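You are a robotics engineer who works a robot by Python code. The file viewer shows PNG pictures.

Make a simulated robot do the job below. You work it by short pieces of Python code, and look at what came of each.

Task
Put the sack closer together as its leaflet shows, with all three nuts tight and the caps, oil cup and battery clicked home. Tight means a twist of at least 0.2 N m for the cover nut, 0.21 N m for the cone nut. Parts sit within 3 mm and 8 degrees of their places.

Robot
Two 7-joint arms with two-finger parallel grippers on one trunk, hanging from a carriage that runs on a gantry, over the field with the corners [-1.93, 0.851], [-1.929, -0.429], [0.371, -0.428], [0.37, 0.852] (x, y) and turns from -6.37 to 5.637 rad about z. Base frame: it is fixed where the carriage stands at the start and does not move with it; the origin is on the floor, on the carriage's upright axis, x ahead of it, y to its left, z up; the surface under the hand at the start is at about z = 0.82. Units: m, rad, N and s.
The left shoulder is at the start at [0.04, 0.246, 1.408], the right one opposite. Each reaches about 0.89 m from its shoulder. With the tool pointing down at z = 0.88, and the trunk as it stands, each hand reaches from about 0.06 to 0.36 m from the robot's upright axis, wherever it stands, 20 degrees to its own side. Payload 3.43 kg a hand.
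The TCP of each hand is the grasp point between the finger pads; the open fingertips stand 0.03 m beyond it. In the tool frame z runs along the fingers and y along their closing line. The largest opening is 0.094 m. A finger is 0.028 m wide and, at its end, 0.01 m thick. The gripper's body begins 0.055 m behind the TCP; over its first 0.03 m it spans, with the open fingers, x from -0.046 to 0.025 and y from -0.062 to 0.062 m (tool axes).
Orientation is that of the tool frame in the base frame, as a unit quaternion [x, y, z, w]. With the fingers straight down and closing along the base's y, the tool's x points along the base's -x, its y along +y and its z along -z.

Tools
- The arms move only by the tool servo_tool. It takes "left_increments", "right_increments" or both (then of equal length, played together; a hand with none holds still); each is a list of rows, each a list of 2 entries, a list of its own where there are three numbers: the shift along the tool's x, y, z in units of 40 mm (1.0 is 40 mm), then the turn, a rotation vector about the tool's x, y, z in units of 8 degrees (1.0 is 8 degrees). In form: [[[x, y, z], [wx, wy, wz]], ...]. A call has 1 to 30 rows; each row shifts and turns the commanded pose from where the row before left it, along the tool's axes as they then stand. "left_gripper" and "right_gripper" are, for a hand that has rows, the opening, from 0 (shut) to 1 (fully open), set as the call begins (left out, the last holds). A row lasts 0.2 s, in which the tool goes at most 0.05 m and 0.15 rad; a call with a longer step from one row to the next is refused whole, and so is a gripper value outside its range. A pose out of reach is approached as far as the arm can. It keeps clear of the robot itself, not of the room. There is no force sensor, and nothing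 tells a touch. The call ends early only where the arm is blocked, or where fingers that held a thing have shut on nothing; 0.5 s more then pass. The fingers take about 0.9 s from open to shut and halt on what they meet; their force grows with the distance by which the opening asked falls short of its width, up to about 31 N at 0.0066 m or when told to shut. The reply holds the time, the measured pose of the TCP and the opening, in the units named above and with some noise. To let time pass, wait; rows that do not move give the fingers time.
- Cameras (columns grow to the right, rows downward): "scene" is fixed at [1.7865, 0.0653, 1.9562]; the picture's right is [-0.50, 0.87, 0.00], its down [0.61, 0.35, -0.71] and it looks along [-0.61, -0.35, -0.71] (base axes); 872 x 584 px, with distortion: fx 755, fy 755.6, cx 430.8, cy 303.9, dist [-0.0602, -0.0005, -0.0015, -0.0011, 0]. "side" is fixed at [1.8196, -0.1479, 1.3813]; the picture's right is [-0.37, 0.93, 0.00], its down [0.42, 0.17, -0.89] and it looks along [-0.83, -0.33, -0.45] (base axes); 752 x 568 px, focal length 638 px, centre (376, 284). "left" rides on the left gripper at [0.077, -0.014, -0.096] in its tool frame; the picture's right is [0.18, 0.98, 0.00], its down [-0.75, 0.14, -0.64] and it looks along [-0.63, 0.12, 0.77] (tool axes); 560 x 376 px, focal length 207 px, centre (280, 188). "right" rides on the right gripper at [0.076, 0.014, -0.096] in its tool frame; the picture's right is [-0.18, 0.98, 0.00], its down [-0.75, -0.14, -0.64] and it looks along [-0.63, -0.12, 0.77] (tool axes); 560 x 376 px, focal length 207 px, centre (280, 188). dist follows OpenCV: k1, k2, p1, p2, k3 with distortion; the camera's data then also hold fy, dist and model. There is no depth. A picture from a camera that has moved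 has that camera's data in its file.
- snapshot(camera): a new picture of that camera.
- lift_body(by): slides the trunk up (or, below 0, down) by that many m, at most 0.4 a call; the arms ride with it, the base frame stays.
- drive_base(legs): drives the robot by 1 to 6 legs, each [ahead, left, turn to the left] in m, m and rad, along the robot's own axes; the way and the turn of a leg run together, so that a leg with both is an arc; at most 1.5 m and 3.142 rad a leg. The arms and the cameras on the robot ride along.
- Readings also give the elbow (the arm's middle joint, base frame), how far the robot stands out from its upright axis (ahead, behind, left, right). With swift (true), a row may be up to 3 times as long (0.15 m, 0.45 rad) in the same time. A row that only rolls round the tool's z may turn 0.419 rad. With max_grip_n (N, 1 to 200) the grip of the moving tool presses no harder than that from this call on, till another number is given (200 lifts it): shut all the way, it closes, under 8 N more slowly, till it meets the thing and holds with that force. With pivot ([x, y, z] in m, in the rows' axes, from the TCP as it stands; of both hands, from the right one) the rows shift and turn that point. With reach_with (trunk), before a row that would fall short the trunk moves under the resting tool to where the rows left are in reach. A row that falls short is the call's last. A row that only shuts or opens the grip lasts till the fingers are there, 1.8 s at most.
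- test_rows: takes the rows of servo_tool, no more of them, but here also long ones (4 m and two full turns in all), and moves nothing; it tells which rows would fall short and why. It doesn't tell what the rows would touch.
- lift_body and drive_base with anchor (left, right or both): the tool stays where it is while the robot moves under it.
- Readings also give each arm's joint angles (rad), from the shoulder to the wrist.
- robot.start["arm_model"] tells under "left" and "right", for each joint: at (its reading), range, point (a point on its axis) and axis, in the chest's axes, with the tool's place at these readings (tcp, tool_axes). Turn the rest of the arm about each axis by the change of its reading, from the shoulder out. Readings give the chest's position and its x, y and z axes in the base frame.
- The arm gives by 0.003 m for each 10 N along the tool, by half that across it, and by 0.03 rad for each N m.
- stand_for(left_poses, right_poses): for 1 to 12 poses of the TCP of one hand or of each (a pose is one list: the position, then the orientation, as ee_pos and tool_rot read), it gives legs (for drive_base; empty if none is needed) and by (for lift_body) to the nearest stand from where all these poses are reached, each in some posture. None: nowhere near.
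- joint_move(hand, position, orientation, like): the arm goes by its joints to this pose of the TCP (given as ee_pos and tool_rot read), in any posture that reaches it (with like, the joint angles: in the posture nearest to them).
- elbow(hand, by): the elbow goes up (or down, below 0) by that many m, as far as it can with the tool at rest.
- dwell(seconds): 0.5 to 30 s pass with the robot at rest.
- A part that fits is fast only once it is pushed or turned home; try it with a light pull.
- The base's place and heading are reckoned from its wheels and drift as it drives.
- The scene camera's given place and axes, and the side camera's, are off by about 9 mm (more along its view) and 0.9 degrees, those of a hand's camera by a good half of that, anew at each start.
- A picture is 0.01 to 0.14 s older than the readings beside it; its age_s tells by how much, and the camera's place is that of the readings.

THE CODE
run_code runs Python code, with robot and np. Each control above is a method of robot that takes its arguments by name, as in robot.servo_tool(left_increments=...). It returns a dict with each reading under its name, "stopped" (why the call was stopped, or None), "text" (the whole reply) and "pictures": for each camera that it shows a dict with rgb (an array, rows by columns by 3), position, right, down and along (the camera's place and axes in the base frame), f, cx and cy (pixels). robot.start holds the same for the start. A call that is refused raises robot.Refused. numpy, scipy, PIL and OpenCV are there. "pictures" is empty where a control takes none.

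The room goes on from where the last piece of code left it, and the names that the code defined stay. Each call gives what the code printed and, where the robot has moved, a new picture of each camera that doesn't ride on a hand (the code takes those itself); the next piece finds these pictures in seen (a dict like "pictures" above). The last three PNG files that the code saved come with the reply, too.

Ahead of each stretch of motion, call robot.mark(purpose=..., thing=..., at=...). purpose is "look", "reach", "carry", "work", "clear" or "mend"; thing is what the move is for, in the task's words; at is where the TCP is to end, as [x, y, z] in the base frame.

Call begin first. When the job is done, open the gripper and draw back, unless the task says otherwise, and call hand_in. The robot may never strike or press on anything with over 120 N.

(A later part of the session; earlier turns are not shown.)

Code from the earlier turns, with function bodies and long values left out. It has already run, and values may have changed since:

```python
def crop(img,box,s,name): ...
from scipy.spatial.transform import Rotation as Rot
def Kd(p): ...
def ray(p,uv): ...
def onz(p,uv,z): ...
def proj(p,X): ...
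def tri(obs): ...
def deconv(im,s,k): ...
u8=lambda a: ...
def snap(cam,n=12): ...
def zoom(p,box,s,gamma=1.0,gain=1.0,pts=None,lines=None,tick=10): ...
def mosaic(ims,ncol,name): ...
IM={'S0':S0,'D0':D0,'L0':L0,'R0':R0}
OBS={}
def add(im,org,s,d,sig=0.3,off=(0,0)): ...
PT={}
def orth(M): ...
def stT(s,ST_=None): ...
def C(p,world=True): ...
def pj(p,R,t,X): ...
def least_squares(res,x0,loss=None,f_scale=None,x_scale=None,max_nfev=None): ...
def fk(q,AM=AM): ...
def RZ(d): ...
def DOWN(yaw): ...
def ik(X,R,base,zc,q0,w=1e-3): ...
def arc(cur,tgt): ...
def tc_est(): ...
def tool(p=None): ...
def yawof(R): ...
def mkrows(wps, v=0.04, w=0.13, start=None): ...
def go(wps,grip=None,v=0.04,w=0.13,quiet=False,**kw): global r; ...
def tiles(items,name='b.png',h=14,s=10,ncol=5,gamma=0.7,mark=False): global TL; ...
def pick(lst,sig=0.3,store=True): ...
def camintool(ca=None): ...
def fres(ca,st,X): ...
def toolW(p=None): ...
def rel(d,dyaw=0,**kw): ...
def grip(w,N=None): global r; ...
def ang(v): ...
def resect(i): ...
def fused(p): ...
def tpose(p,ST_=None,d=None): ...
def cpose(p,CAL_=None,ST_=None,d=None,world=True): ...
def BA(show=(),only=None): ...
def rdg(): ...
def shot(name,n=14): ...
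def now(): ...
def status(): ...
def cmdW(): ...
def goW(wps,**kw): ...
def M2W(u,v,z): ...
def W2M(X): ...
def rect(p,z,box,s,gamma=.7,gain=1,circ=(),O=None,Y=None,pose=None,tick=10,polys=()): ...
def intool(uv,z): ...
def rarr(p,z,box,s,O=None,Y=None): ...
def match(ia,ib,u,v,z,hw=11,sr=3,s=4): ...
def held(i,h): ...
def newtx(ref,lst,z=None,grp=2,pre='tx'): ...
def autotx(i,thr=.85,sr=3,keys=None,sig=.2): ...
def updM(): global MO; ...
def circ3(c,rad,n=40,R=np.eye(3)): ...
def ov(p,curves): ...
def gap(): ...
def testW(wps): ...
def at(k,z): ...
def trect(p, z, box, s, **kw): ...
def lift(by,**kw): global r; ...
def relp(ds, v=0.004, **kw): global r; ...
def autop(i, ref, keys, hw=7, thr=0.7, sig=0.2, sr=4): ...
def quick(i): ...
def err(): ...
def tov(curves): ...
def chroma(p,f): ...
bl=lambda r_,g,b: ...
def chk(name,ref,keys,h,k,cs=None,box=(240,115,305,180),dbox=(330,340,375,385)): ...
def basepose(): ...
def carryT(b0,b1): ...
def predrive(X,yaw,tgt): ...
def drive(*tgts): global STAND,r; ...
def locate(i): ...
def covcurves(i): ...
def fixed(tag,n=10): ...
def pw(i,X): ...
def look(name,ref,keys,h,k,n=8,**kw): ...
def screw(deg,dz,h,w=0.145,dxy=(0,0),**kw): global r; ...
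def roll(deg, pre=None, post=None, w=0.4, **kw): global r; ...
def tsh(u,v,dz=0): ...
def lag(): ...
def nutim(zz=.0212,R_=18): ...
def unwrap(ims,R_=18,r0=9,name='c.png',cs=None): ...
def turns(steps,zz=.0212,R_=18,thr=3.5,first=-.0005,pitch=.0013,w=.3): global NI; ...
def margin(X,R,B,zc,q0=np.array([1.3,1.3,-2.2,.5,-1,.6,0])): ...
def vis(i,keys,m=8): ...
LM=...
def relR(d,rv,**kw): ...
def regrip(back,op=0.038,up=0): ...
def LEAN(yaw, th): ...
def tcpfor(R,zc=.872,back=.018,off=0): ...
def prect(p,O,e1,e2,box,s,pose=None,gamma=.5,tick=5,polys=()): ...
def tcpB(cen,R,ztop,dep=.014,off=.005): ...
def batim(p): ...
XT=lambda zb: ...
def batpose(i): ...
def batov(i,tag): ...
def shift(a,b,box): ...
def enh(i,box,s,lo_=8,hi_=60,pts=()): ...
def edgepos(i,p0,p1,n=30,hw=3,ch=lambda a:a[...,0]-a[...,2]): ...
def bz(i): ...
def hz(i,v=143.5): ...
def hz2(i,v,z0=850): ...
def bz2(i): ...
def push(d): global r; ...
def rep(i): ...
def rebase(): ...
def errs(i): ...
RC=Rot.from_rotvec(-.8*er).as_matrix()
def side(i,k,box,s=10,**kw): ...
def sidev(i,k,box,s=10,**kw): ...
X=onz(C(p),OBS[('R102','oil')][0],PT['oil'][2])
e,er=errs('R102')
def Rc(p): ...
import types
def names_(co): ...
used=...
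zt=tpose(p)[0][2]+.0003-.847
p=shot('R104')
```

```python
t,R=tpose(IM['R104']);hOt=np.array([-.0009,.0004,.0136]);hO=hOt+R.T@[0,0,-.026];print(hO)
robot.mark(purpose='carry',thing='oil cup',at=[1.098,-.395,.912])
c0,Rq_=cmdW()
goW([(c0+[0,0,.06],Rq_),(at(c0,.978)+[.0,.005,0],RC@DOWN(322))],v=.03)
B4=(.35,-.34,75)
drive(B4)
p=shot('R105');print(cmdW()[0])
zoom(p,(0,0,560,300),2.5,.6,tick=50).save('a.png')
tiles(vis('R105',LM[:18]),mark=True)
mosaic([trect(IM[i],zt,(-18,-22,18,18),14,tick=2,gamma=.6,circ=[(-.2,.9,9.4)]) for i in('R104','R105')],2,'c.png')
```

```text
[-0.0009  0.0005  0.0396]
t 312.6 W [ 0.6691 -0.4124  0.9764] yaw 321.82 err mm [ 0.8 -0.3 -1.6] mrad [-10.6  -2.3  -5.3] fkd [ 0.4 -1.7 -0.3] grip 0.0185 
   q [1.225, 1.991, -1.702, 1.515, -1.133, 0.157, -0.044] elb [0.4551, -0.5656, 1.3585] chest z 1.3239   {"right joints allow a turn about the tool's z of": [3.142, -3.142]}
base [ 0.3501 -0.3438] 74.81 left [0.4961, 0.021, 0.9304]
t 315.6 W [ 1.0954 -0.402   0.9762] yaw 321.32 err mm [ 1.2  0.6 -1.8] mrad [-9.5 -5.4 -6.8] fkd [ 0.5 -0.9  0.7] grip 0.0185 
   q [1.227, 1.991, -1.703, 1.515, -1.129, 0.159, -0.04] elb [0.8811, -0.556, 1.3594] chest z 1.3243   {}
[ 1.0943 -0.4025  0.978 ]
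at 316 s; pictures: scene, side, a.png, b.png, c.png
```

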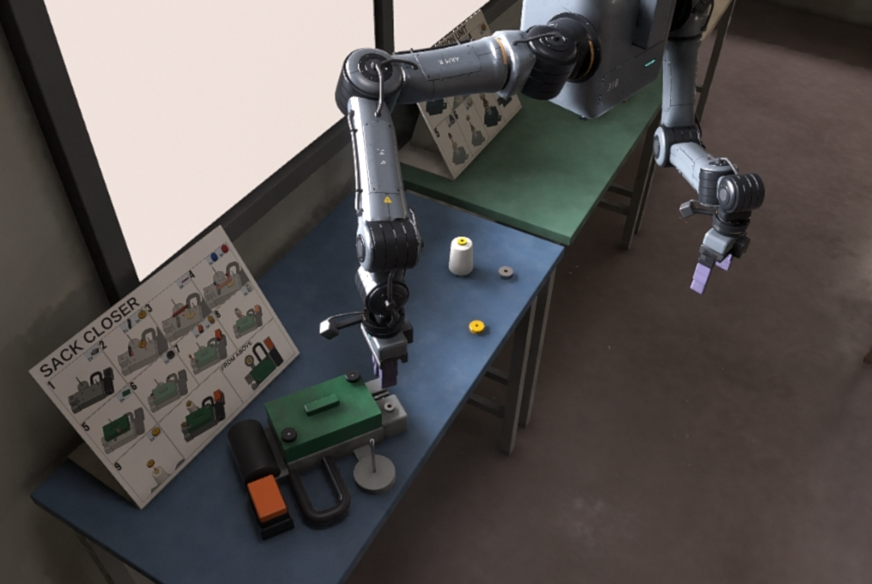

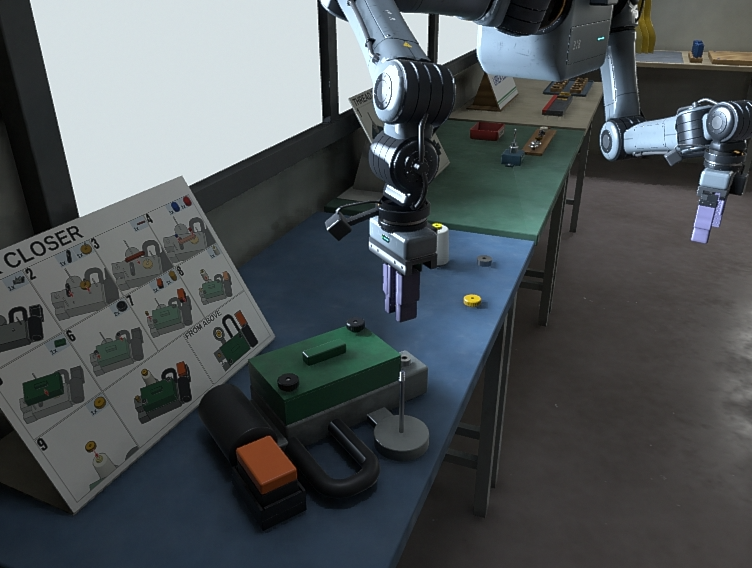

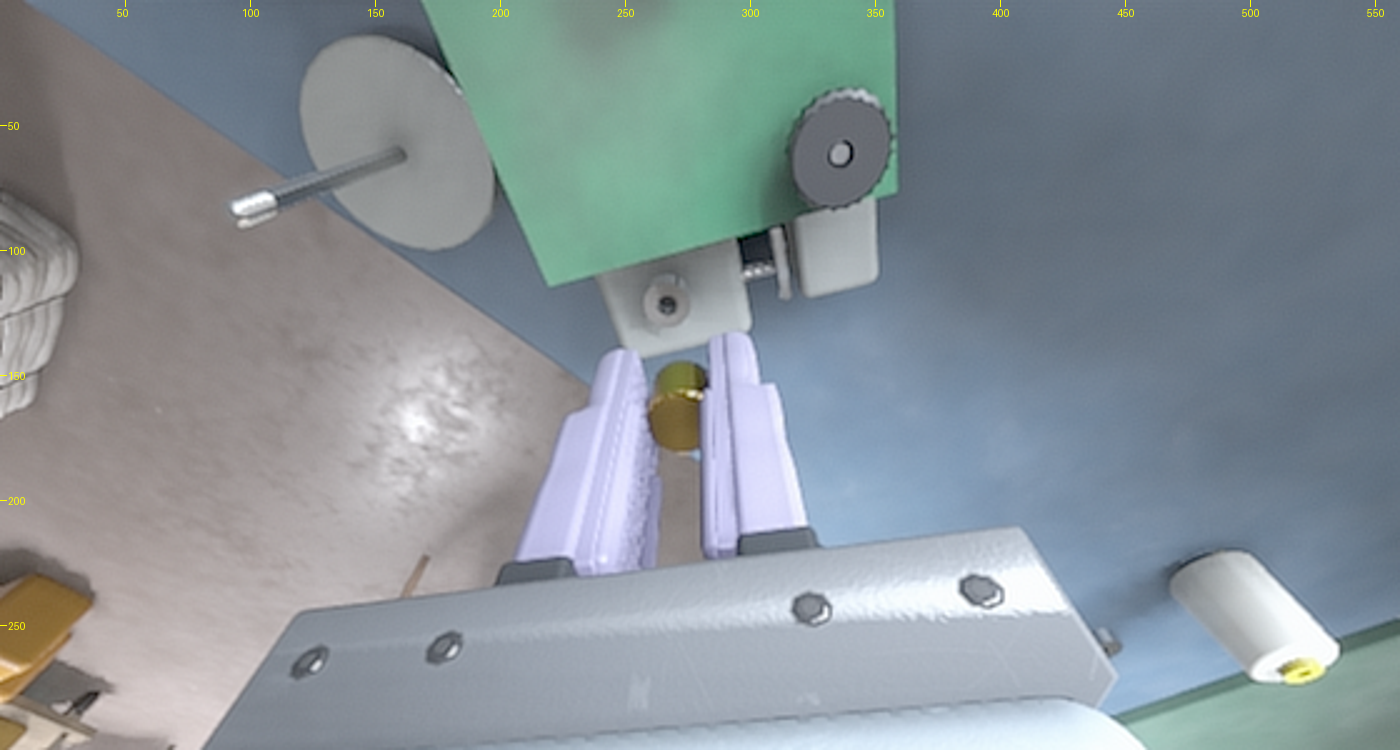

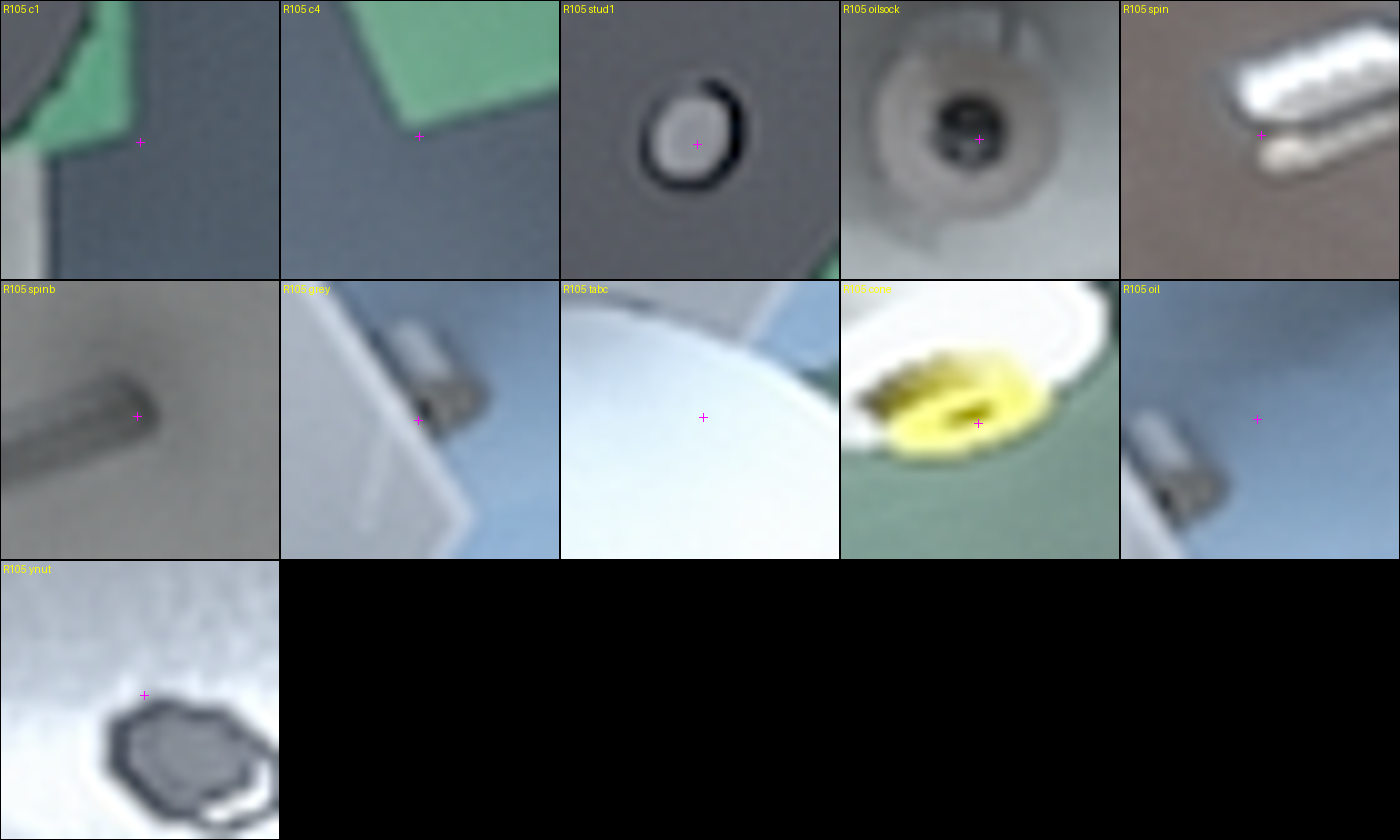

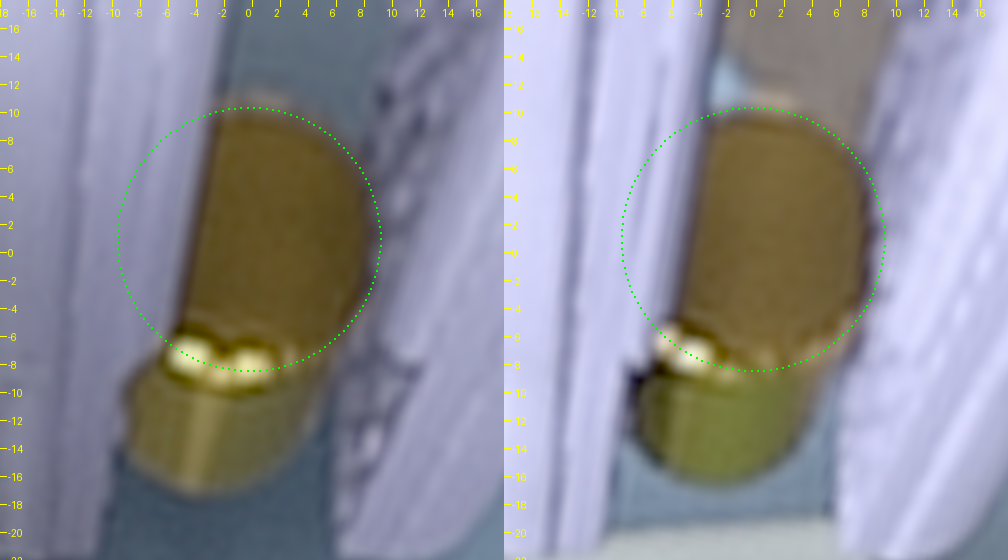

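```python
pick([(134,133),(407,128),(691,135),(970,131),(1258,126,.7),(127,408,.6),(969,414,.4)])
locate('R105');e,er=errs('R105');print(e,er)
p=IM['R105'];print(onz(C(p),OBS[('R105','oilsock')][0],PT['oilsock'][2]),PT['oilsock'])
Rw_=DOWN(325.7)
goW([(at('oilsock',.878+.04)-Rw_@hO-e,Rot.from_rotvec(-.8*er).as_matrix()@Rw_),(PT['oilsock']+[0,0,.003]-Rw_@hO-e,Rot.from_rotvec(-.8*er).as_matrix()@Rw_)],v=.018)
p=look('R106','R105',['c1','c4','stud1','spin','cone'],hO,'oilsock')
tiles(vis('R106',['c1','c4','stud1','spin','spinb','cone']),mark=True);zoom(p,(180,60,400,230),5,.6).save('a.png')
```

```text
R105 n 7 rms 0.33 d [-0.  -0.   0.3  0.   1.2  0.1] stand [-2.8  1.6 -1.4]
[ 0.0012  0.0006 -0.0015] [-0.0095 -0.0041 -0.0067]
[ 1.0981 -0.3947  0.8781] [ 1.0979 -0.3947  0.8781]
t 317.0 W [ 1.0981 -0.396   0.9211] yaw 325.52 err mm [ 0.3 -0.6 -1.1] mrad [-11.5  -6.7  -8.5] fkd [ 1.2 -0.8 -0.7] grip 0.0185 
   q [1.204, 1.887, -1.861, 1.438, -0.949, 0.187, -0.07] elb [0.896, -0.5309, 1.3457] chest z 1.3243   {"right joints allow a turn about the tool's z of": [3.316, -3.142]}
R106 [('c1', None, 0.0), ('c4', [0.21, -1.48], 0.97), ('stud1', [0.06, -1.65], 0.85), ('spin', [0.33, 2.86], 0.49), ('cone', [2.45, 0.71], 0.91)]
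R106 n 3 rms 0.28 d [ 0.5  1.3 -0.4  0.3  1.8  1.3]
target-held [ 0.28  0.01 -3.06]
at 317 s; pictures: scene, side, b.png, a.png
```

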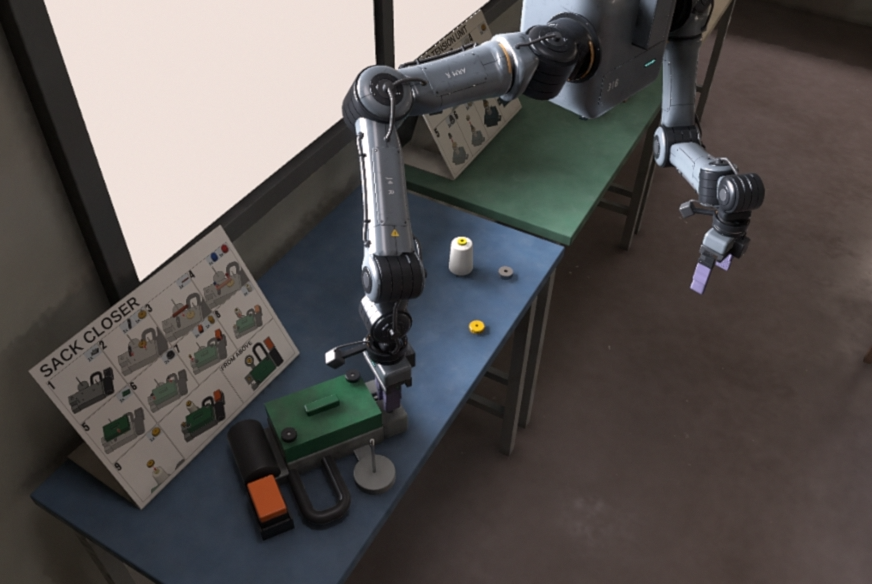

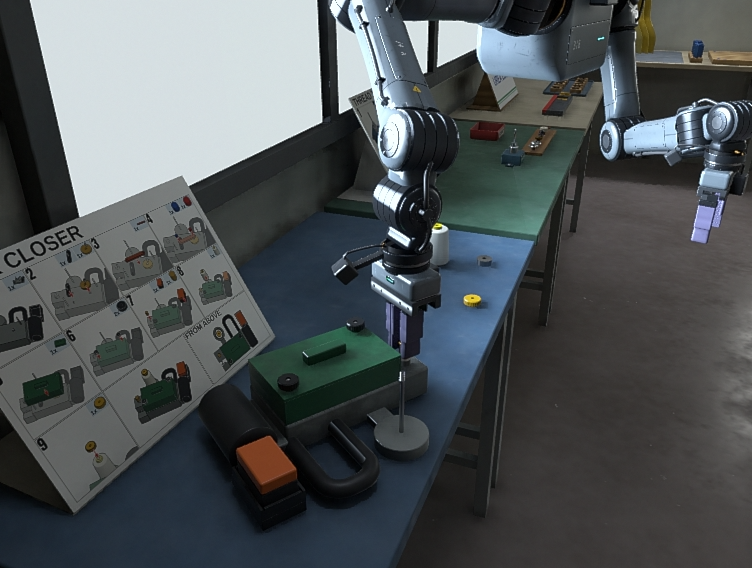

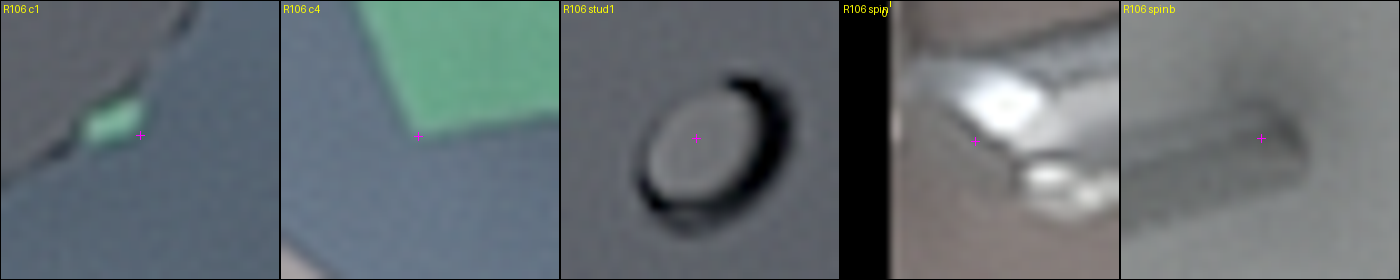

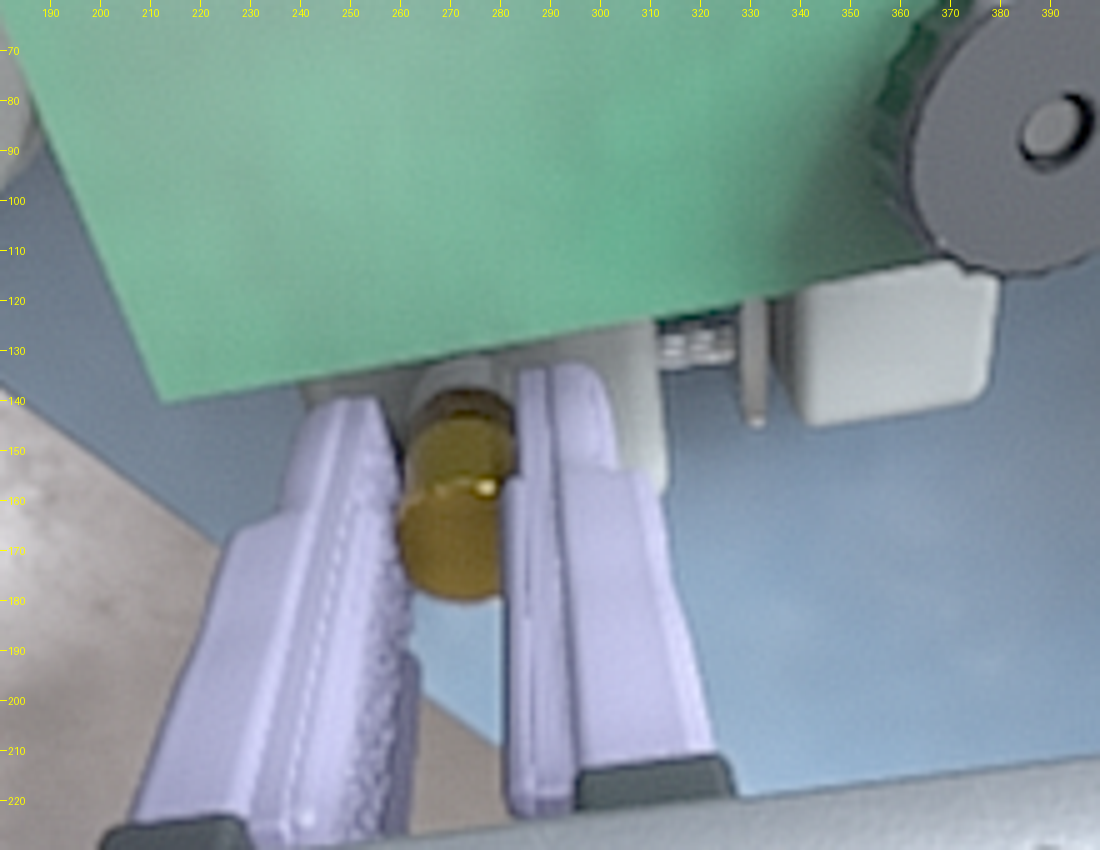

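```python
relp([(.0004,0,-.002),(0,0,-.0045)],v=.003)
p=look('R107','R106',['c4','stud1','cone'],hO,'oilsock')
cupim=lambda i:trect(IM[i],zt,(-18,-26,18,14),12,tick=2,gamma=.6,circ=[(-.2,.9,9.4)])
mosaic([cupim(i) for i in('R106','R107')],2,'c.png')
```

```text
t 318.9 W [ 1.0985 -0.3957  0.9141] yaw 325.50 err mm [ 0.3 -0.3 -1.6] mrad [-11.3  -7.2  -8.8] fkd [ 2.1 -1.1  0.6] grip 0.0185 
   q [1.203, 1.876, -1.881, 1.429, -0.925, 0.19, -0.065] elb [0.8978, -0.5248, 1.3412] chest z 1.3243   {"right joints allow a turn about the tool's z of": [3.316, -3.142]}
R107 [('c4', [-0.03, -0.87], 0.92), ('stud1', [-0.15, -0.66], 0.99), ('cone', [3.47, 2.58], 0.97)]
R107 n 3 rms 0.28 d [0.5 0.5 0.2 0.2 2.  1. ]
target-held [-0.12  0.45  3.44]
at 319 s; pictures: scene, side, c.png
```

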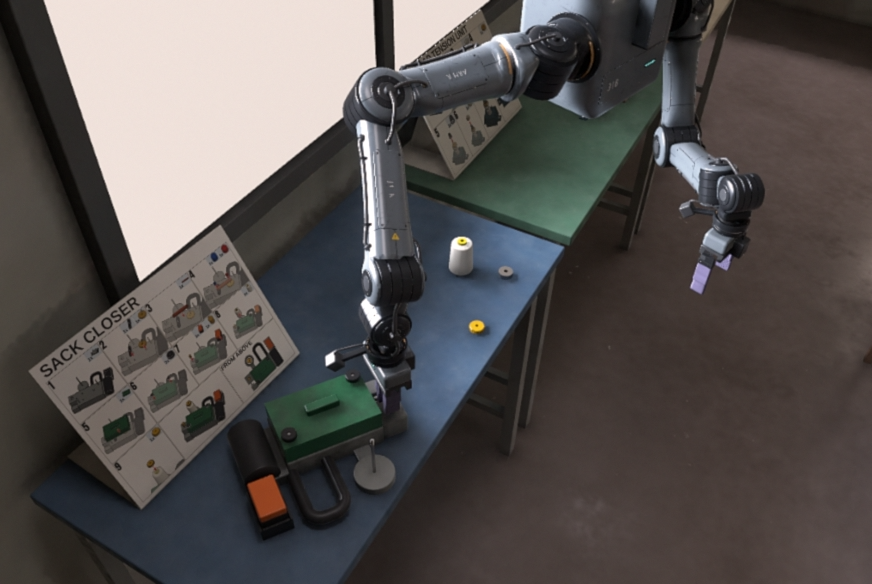

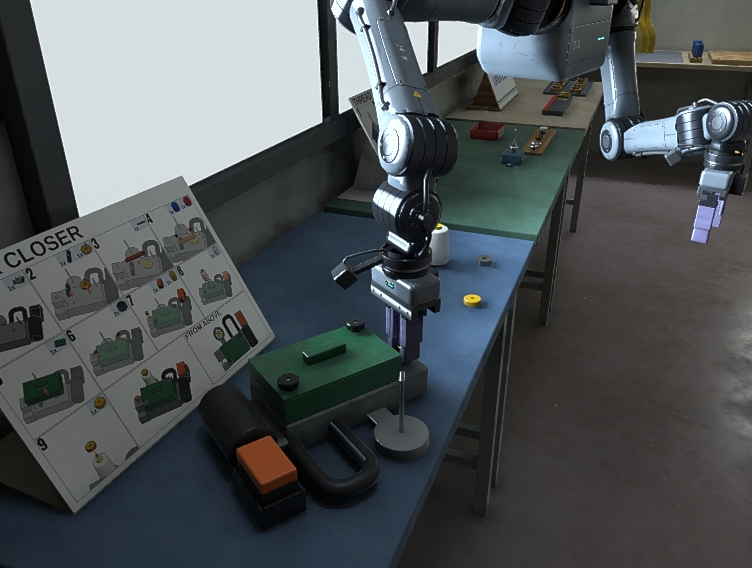

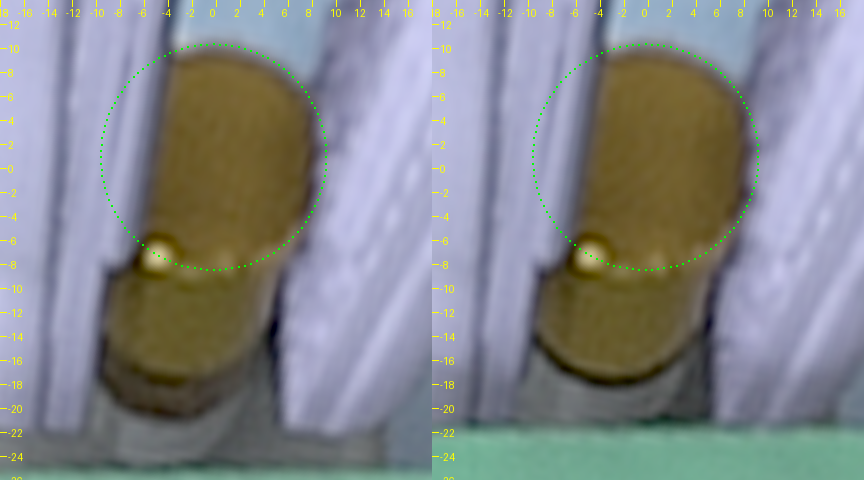

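```python
robot.mark(purpose='work',thing='oil cup',at=[1.099,-.395,.912])
relp([(-.0008,.0003,-.0092)],v=.003)
p=look('R108','R107',['c4','stud1','cone'],hO,'oilsock')
mosaic([cupim(i) for i in('R107','R108')],2,'c.png')
```

```text
t 320.2 W [ 1.0992 -0.3964  0.9109] yaw 325.35 err mm [ 1.8 -1.3  4.4] mrad [-10.3  -4.7 -11.4] fkd [ 0.8  0.1 -0. ] grip 0.0185 
   q [1.199, 1.868, -1.895, 1.424, -0.909, 0.197, -0.056] elb [0.9019, -0.5233, 1.3408] chest z 1.3247   {"right joints allow a turn about the tool's z of": [3.316, -3.142]}
R108 [('c4', [0.64, -1.31], 0.9), ('stud1', [0.01, -1.53], 1.0), ('cone', [-0.73, -0.33], 0.96)]
R108 n 3 rms 0.4 d [ 0.4  1.2 -0.1  0.9  0.8  3.1]
target-held [-0.68  0.37  6.91]
at 320 s; pictures: scene, side, c.png
```

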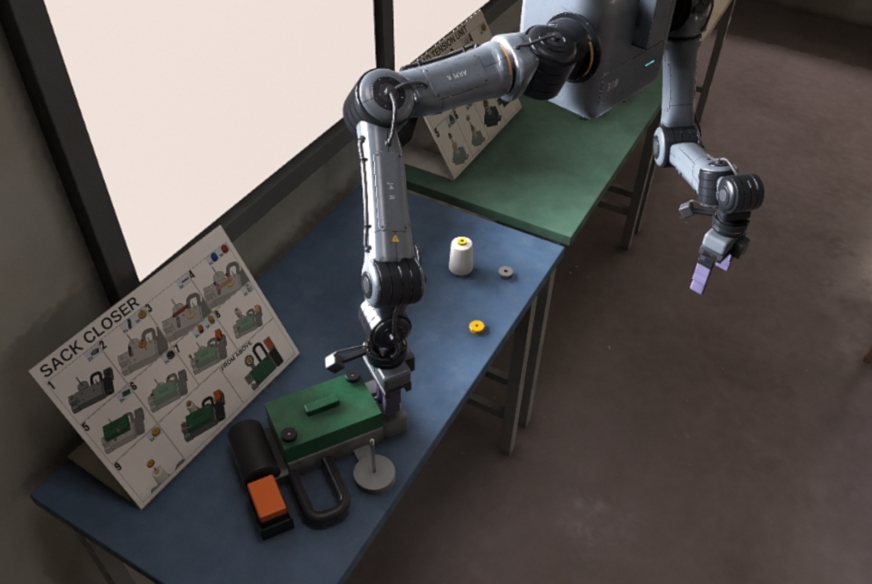

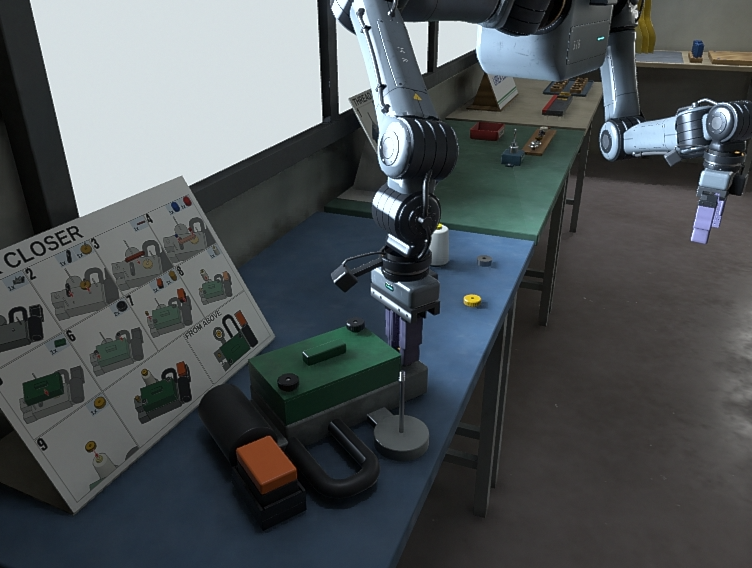

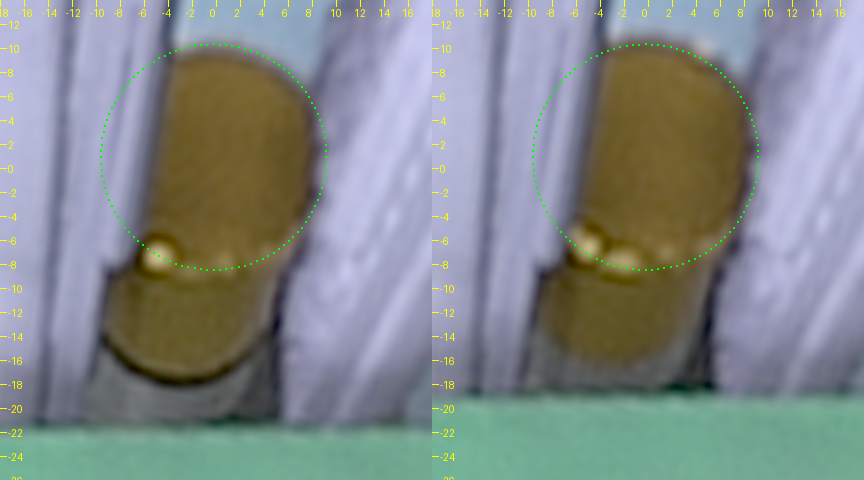

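```python
relp([(.0011,-.0004,.0069)],v=.003)
p=look('R109','R108',['c4','stud1','cone'],hO,'oilsock')
for i in('R107','R108','R109'): print(i,OBS[(i,'c4')][0].round(2),OBS[(i,'stud1')][0].round(2))
mosaic([cupim(i) for i in('R107','R108','R109')],3,'c.png')
```

```text
t 321.3 W [ 1.0989 -0.3962  0.9105] yaw 325.41 err mm [ 0.4 -0.7 -2.8] mrad [-10.9  -6.6 -10.4] fkd [-0.1  0.8 -0.9] grip 0.0185 
   q [1.196, 1.868, -1.89, 1.422, -0.911, 0.195, -0.059] elb [0.9019, -0.5233, 1.3408] chest z 1.3236   {"right joints allow a turn about the tool's z of": [3.316, -3.142]}
R109 [('c4', [0.22, -1.35], 1.0), ('stud1', [-0.14, -1.29], 1.0), ('cone', [1.48, 1.56], 0.95)]
R109 n 3 rms 0.43 d [0.6 1.  0.1 0.9 1.1 3.1]
target-held [-0.61  0.4   7.  ]
R107 [209.99 146.77] [395.64  90.57]
R108 [209.18 150.22] [400.27  94.37]
R109 [209.02 150.02] [400.23  94.33]
at 321 s; pictures: scene, side, c.png
```

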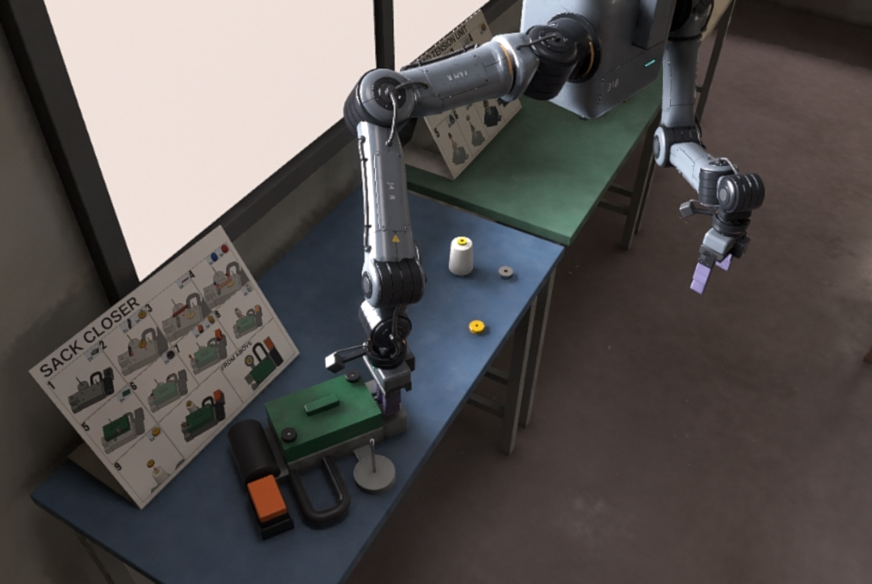

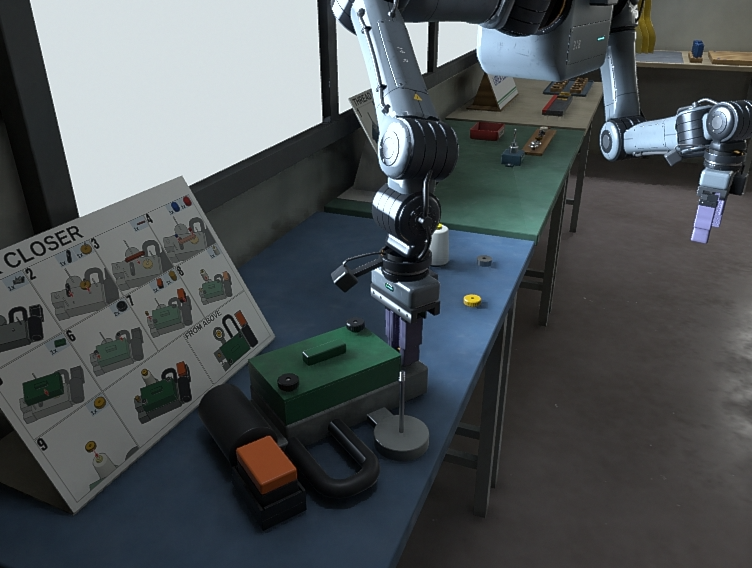

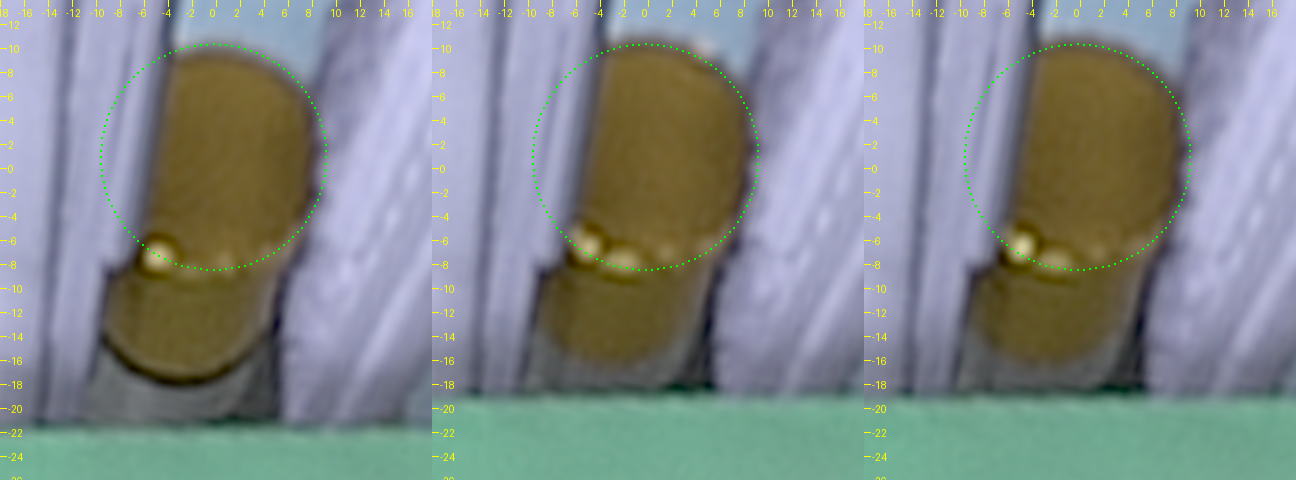

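```python
robot.mark(purpose='clear',thing='oil cup',at=[1.099,-.395,.99])
grip(.04)
p=look('R110','R109',['c4','stud1','cone'],hO,'oilsock')
mosaic([cupim(i) for i in('R109','R110')],3,'c.png')
e,er=errs('R110');RC=Rot.from_rotvec(-.9*er).as_matrix();c0=cmdW()[0]
goW([(c0+[0,0,.035],RC@DOWN(326)),(at(c0,.99)+[-.003,-.008,0],RC@DOWN(352))],v=.03)
p=shot('R111')
robot.mark(purpose='reach',thing='thread cone',at=[.653,-.482,.906])
BK=(-.09,-.415,75)
drive(BK)
p=shot('R112');fixed('n4');print(cmdW()[0])
mosaic([zoom(IM[i],(0,0,560,300),2.5,.6,tick=50) for i in('R111','R112')],1,'a.png')
tiles(vis('R112',['cone','grey','ynut','tabc','gtab']),mark=True)
```

```text
t 322.1 W [ 1.0987 -0.3952  0.9115] yaw 325.38 err mm [ 0.2  0.2 -1.8] mrad [-10.8  -7.5 -11. ] fkd [ 0.4 -1.  -0.3] grip 0.0405 
   q [1.196, 1.871, -1.887, 1.424, -0.913, 0.195, -0.059] elb [0.8982, -0.5235, 1.3422] chest z 1.3238   {"right joints allow a turn about the tool's z of": [3.316, -3.142]}
R110 [('c4', [-0.38, -0.24], 0.83), ('stud1', [-0.74, -0.47], 1.0), ('cone', [1.63, 3.26], 0.97)]
R110 n 3 rms 0.47 d [ 0.5 -0.  -0.   0.9  1.8  3.6]
target-held [-0.36  0.52  6.18]
t 323.7 W [ 1.0951 -0.4031  0.9886] yaw 352.19 err mm [-0.4  0.4 -1.4] mrad [-7.8 -6.1 -3.4] fkd [ 0.  -0.7 -0.9] grip 0.0405 
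   q [1.119, 2.004, -1.627, 1.529, -1.107, 0.202, -0.562] elb [0.8801, -0.5522, 1.3707] chest z 1.3238   {"right joints allow a turn about the tool's z of": [3.665, -2.618]}
base [-0.0851 -0.4167] 75.22 left [0.0595, -0.0515, 0.931]
t 326.7 W [ 0.6599 -0.4707  0.9881] yaw 352.46 err mm [-1.6  1.1 -1.9] mrad [-8.2 -5.1 -5.8] fkd [ 1.6 -1.4 -0.5] grip 0.0405 
   q [1.121, 2.004, -1.628, 1.529, -1.107, 0.202, -0.56] elb [0.4451, -0.6223, 1.3754] chest z 1.3239   {}
[ 0.6615 -0.4718  0.99  ]
at 327 s; pictures: scene, side, c.png, a.png, b.png
```

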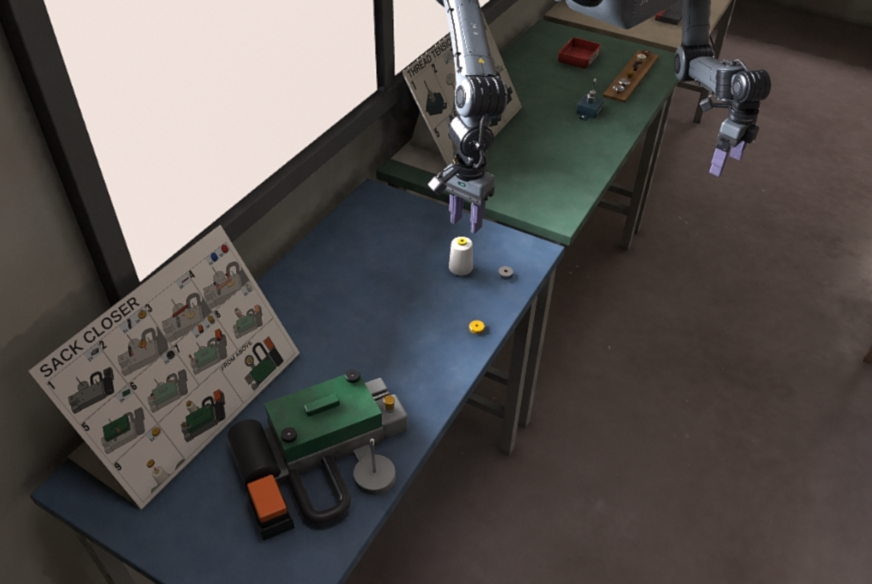

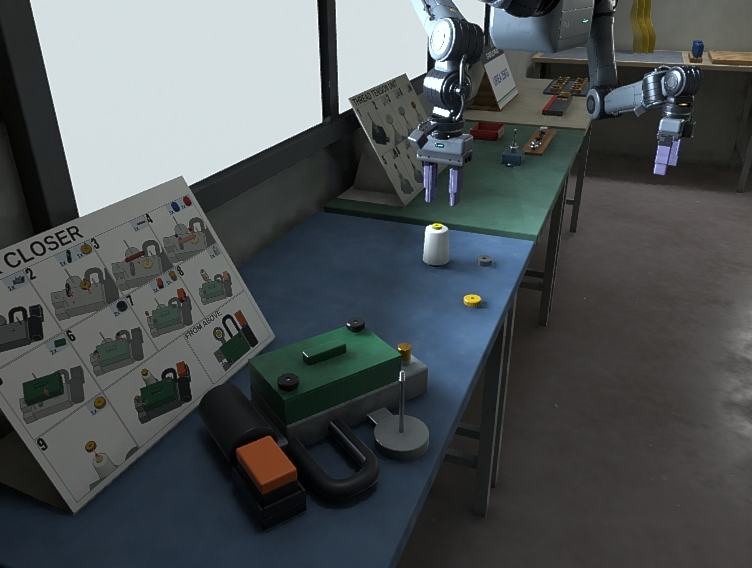

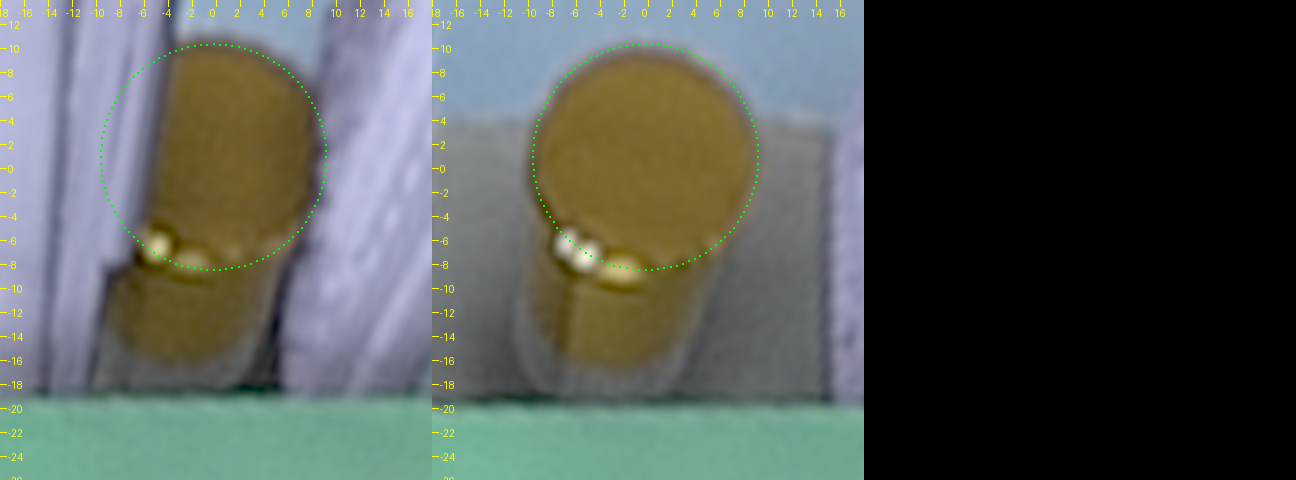

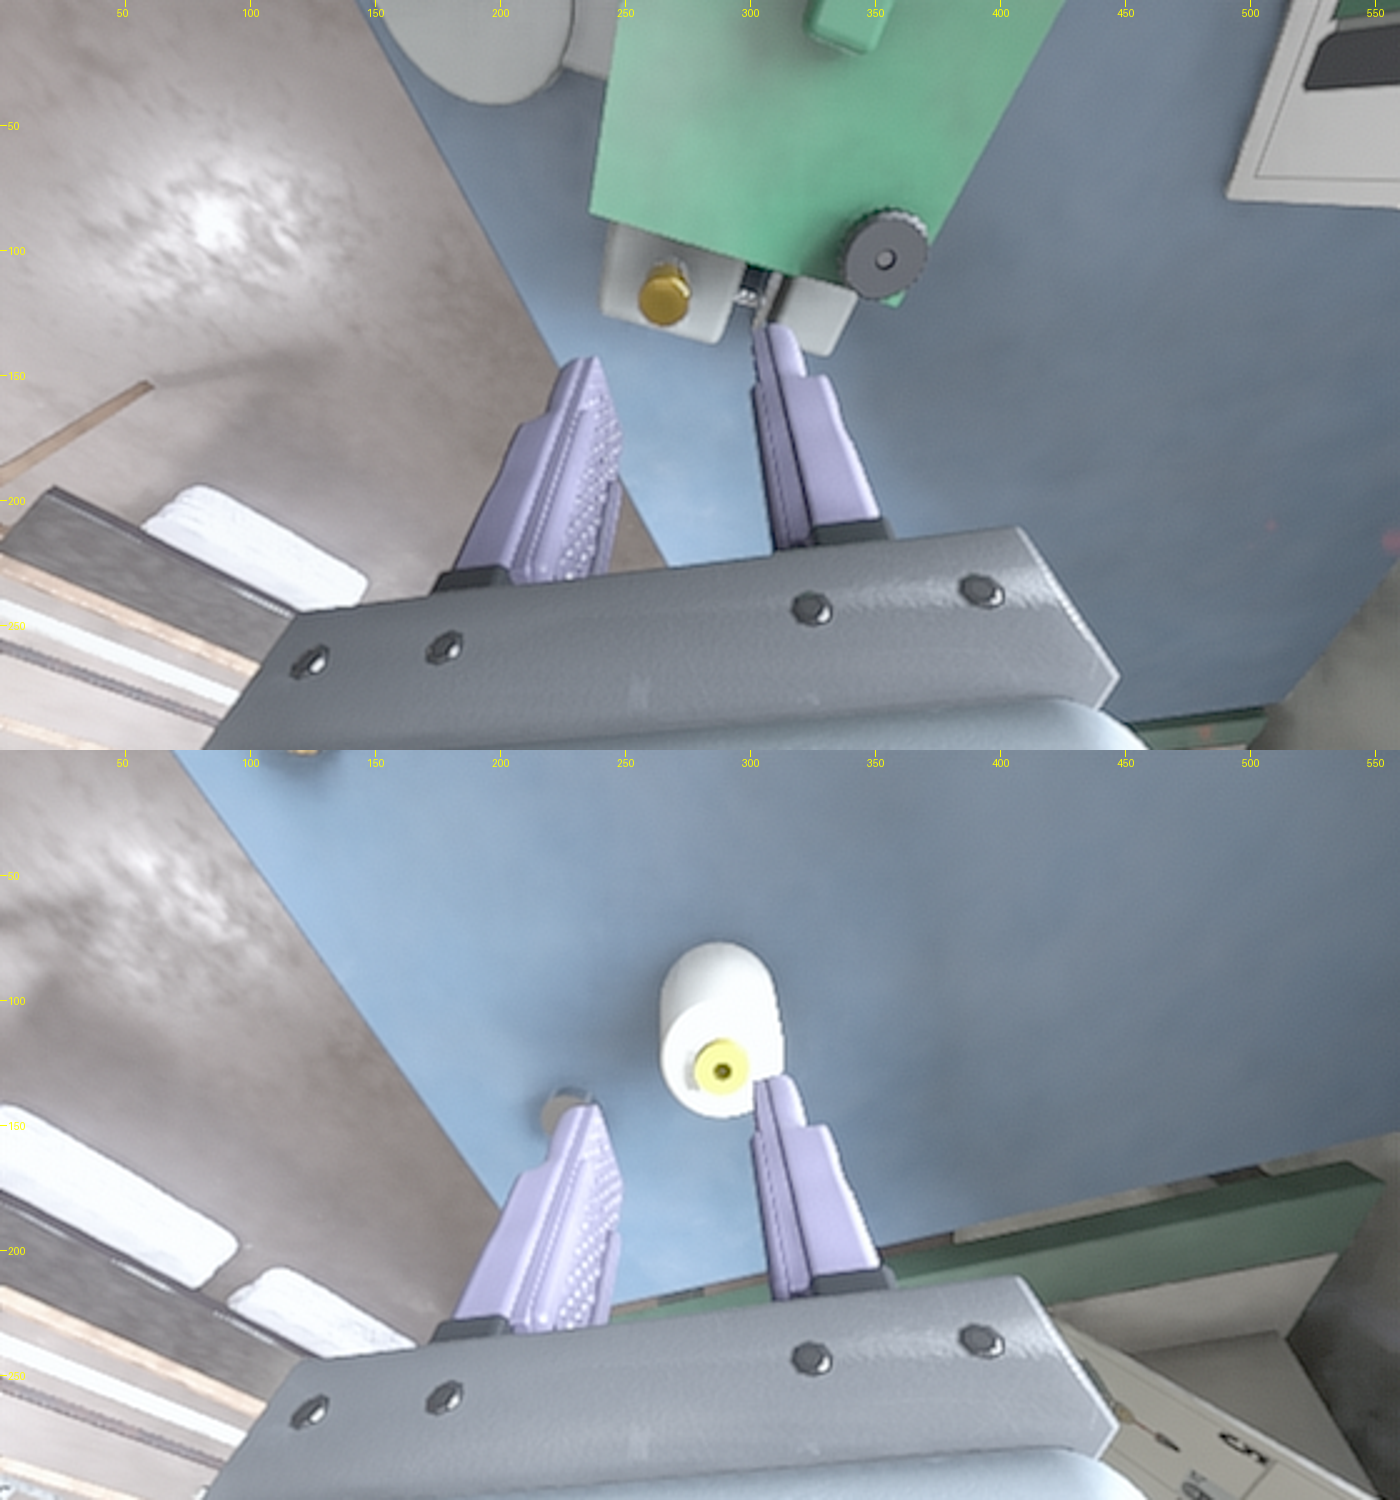

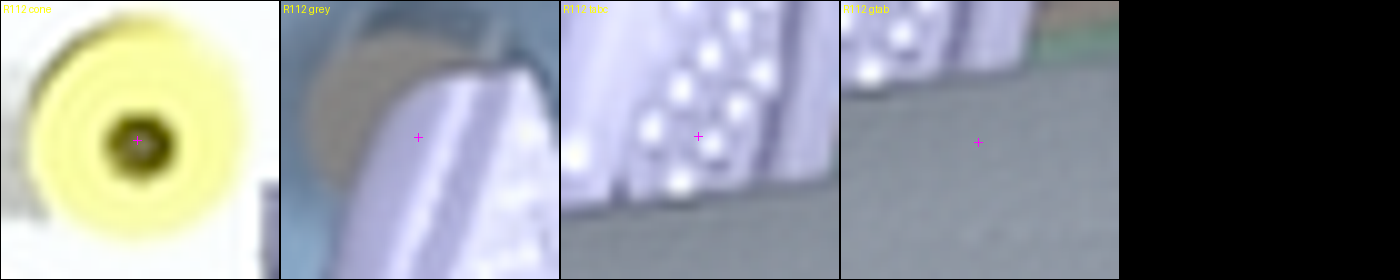

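```python
pick([(140,147)]);locate('R112');e,er=errs('R112');RC=Rot.from_rotvec(-.9*er).as_matrix()
goW([(at('cone',.955)-e,RC@DOWN(375)),(at('cone',.9065)-DOWN(378)@[0,.0003,0]-e,RC@DOWN(378))],v=.014,w=.1,grip=.068)
p=shot('R113');zk=tpose(p)[0][2]-PT['cone'][2];print(zk)
mosaic([trect(p,zk,(-36,-45,36,27),9,tick=5,gamma=1.3,circ=[(-.3,0,9.6),(-.3,0,3.4)]),trect(p,zk+.0844,(-36,-36,36,36),9,tick=5,gamma=1.3,circ=[(-.3,0,25)])],2,'a.png')
mosaic([sidev(i,'cone',(-35,805,35,920),6,gamma=1) for i in('Dn4','Sn4','R105')],4,'c.png')
```

```text
R112 n 1 rms 0.0 d [ 0. -0. -0.  0. -0.  0.] stand [-2.3  2.2 -1.4]
t 329.5 W [ 0.6543 -0.4817  0.9069] yaw 18.00 err mm [-0.4  1.5 -1.6] mrad [-4.5 -5.9 -5.1] fkd [ 0.7 -1.7 -0.7] grip 0.0676 
   q [1.031, 1.899, -1.845, 1.478, -0.792, 0.232, -0.925] elb [0.4612, -0.5943, 1.3603] chest z 1.3239   {"right joints allow a turn about the tool's z of": [4.189, -2.269]}
0.0014766430378129192
Dn4 elev 22
Sn4 elev 40
R105 elev 19
at 330 s; pictures: scene, side, a.png, c.png
```

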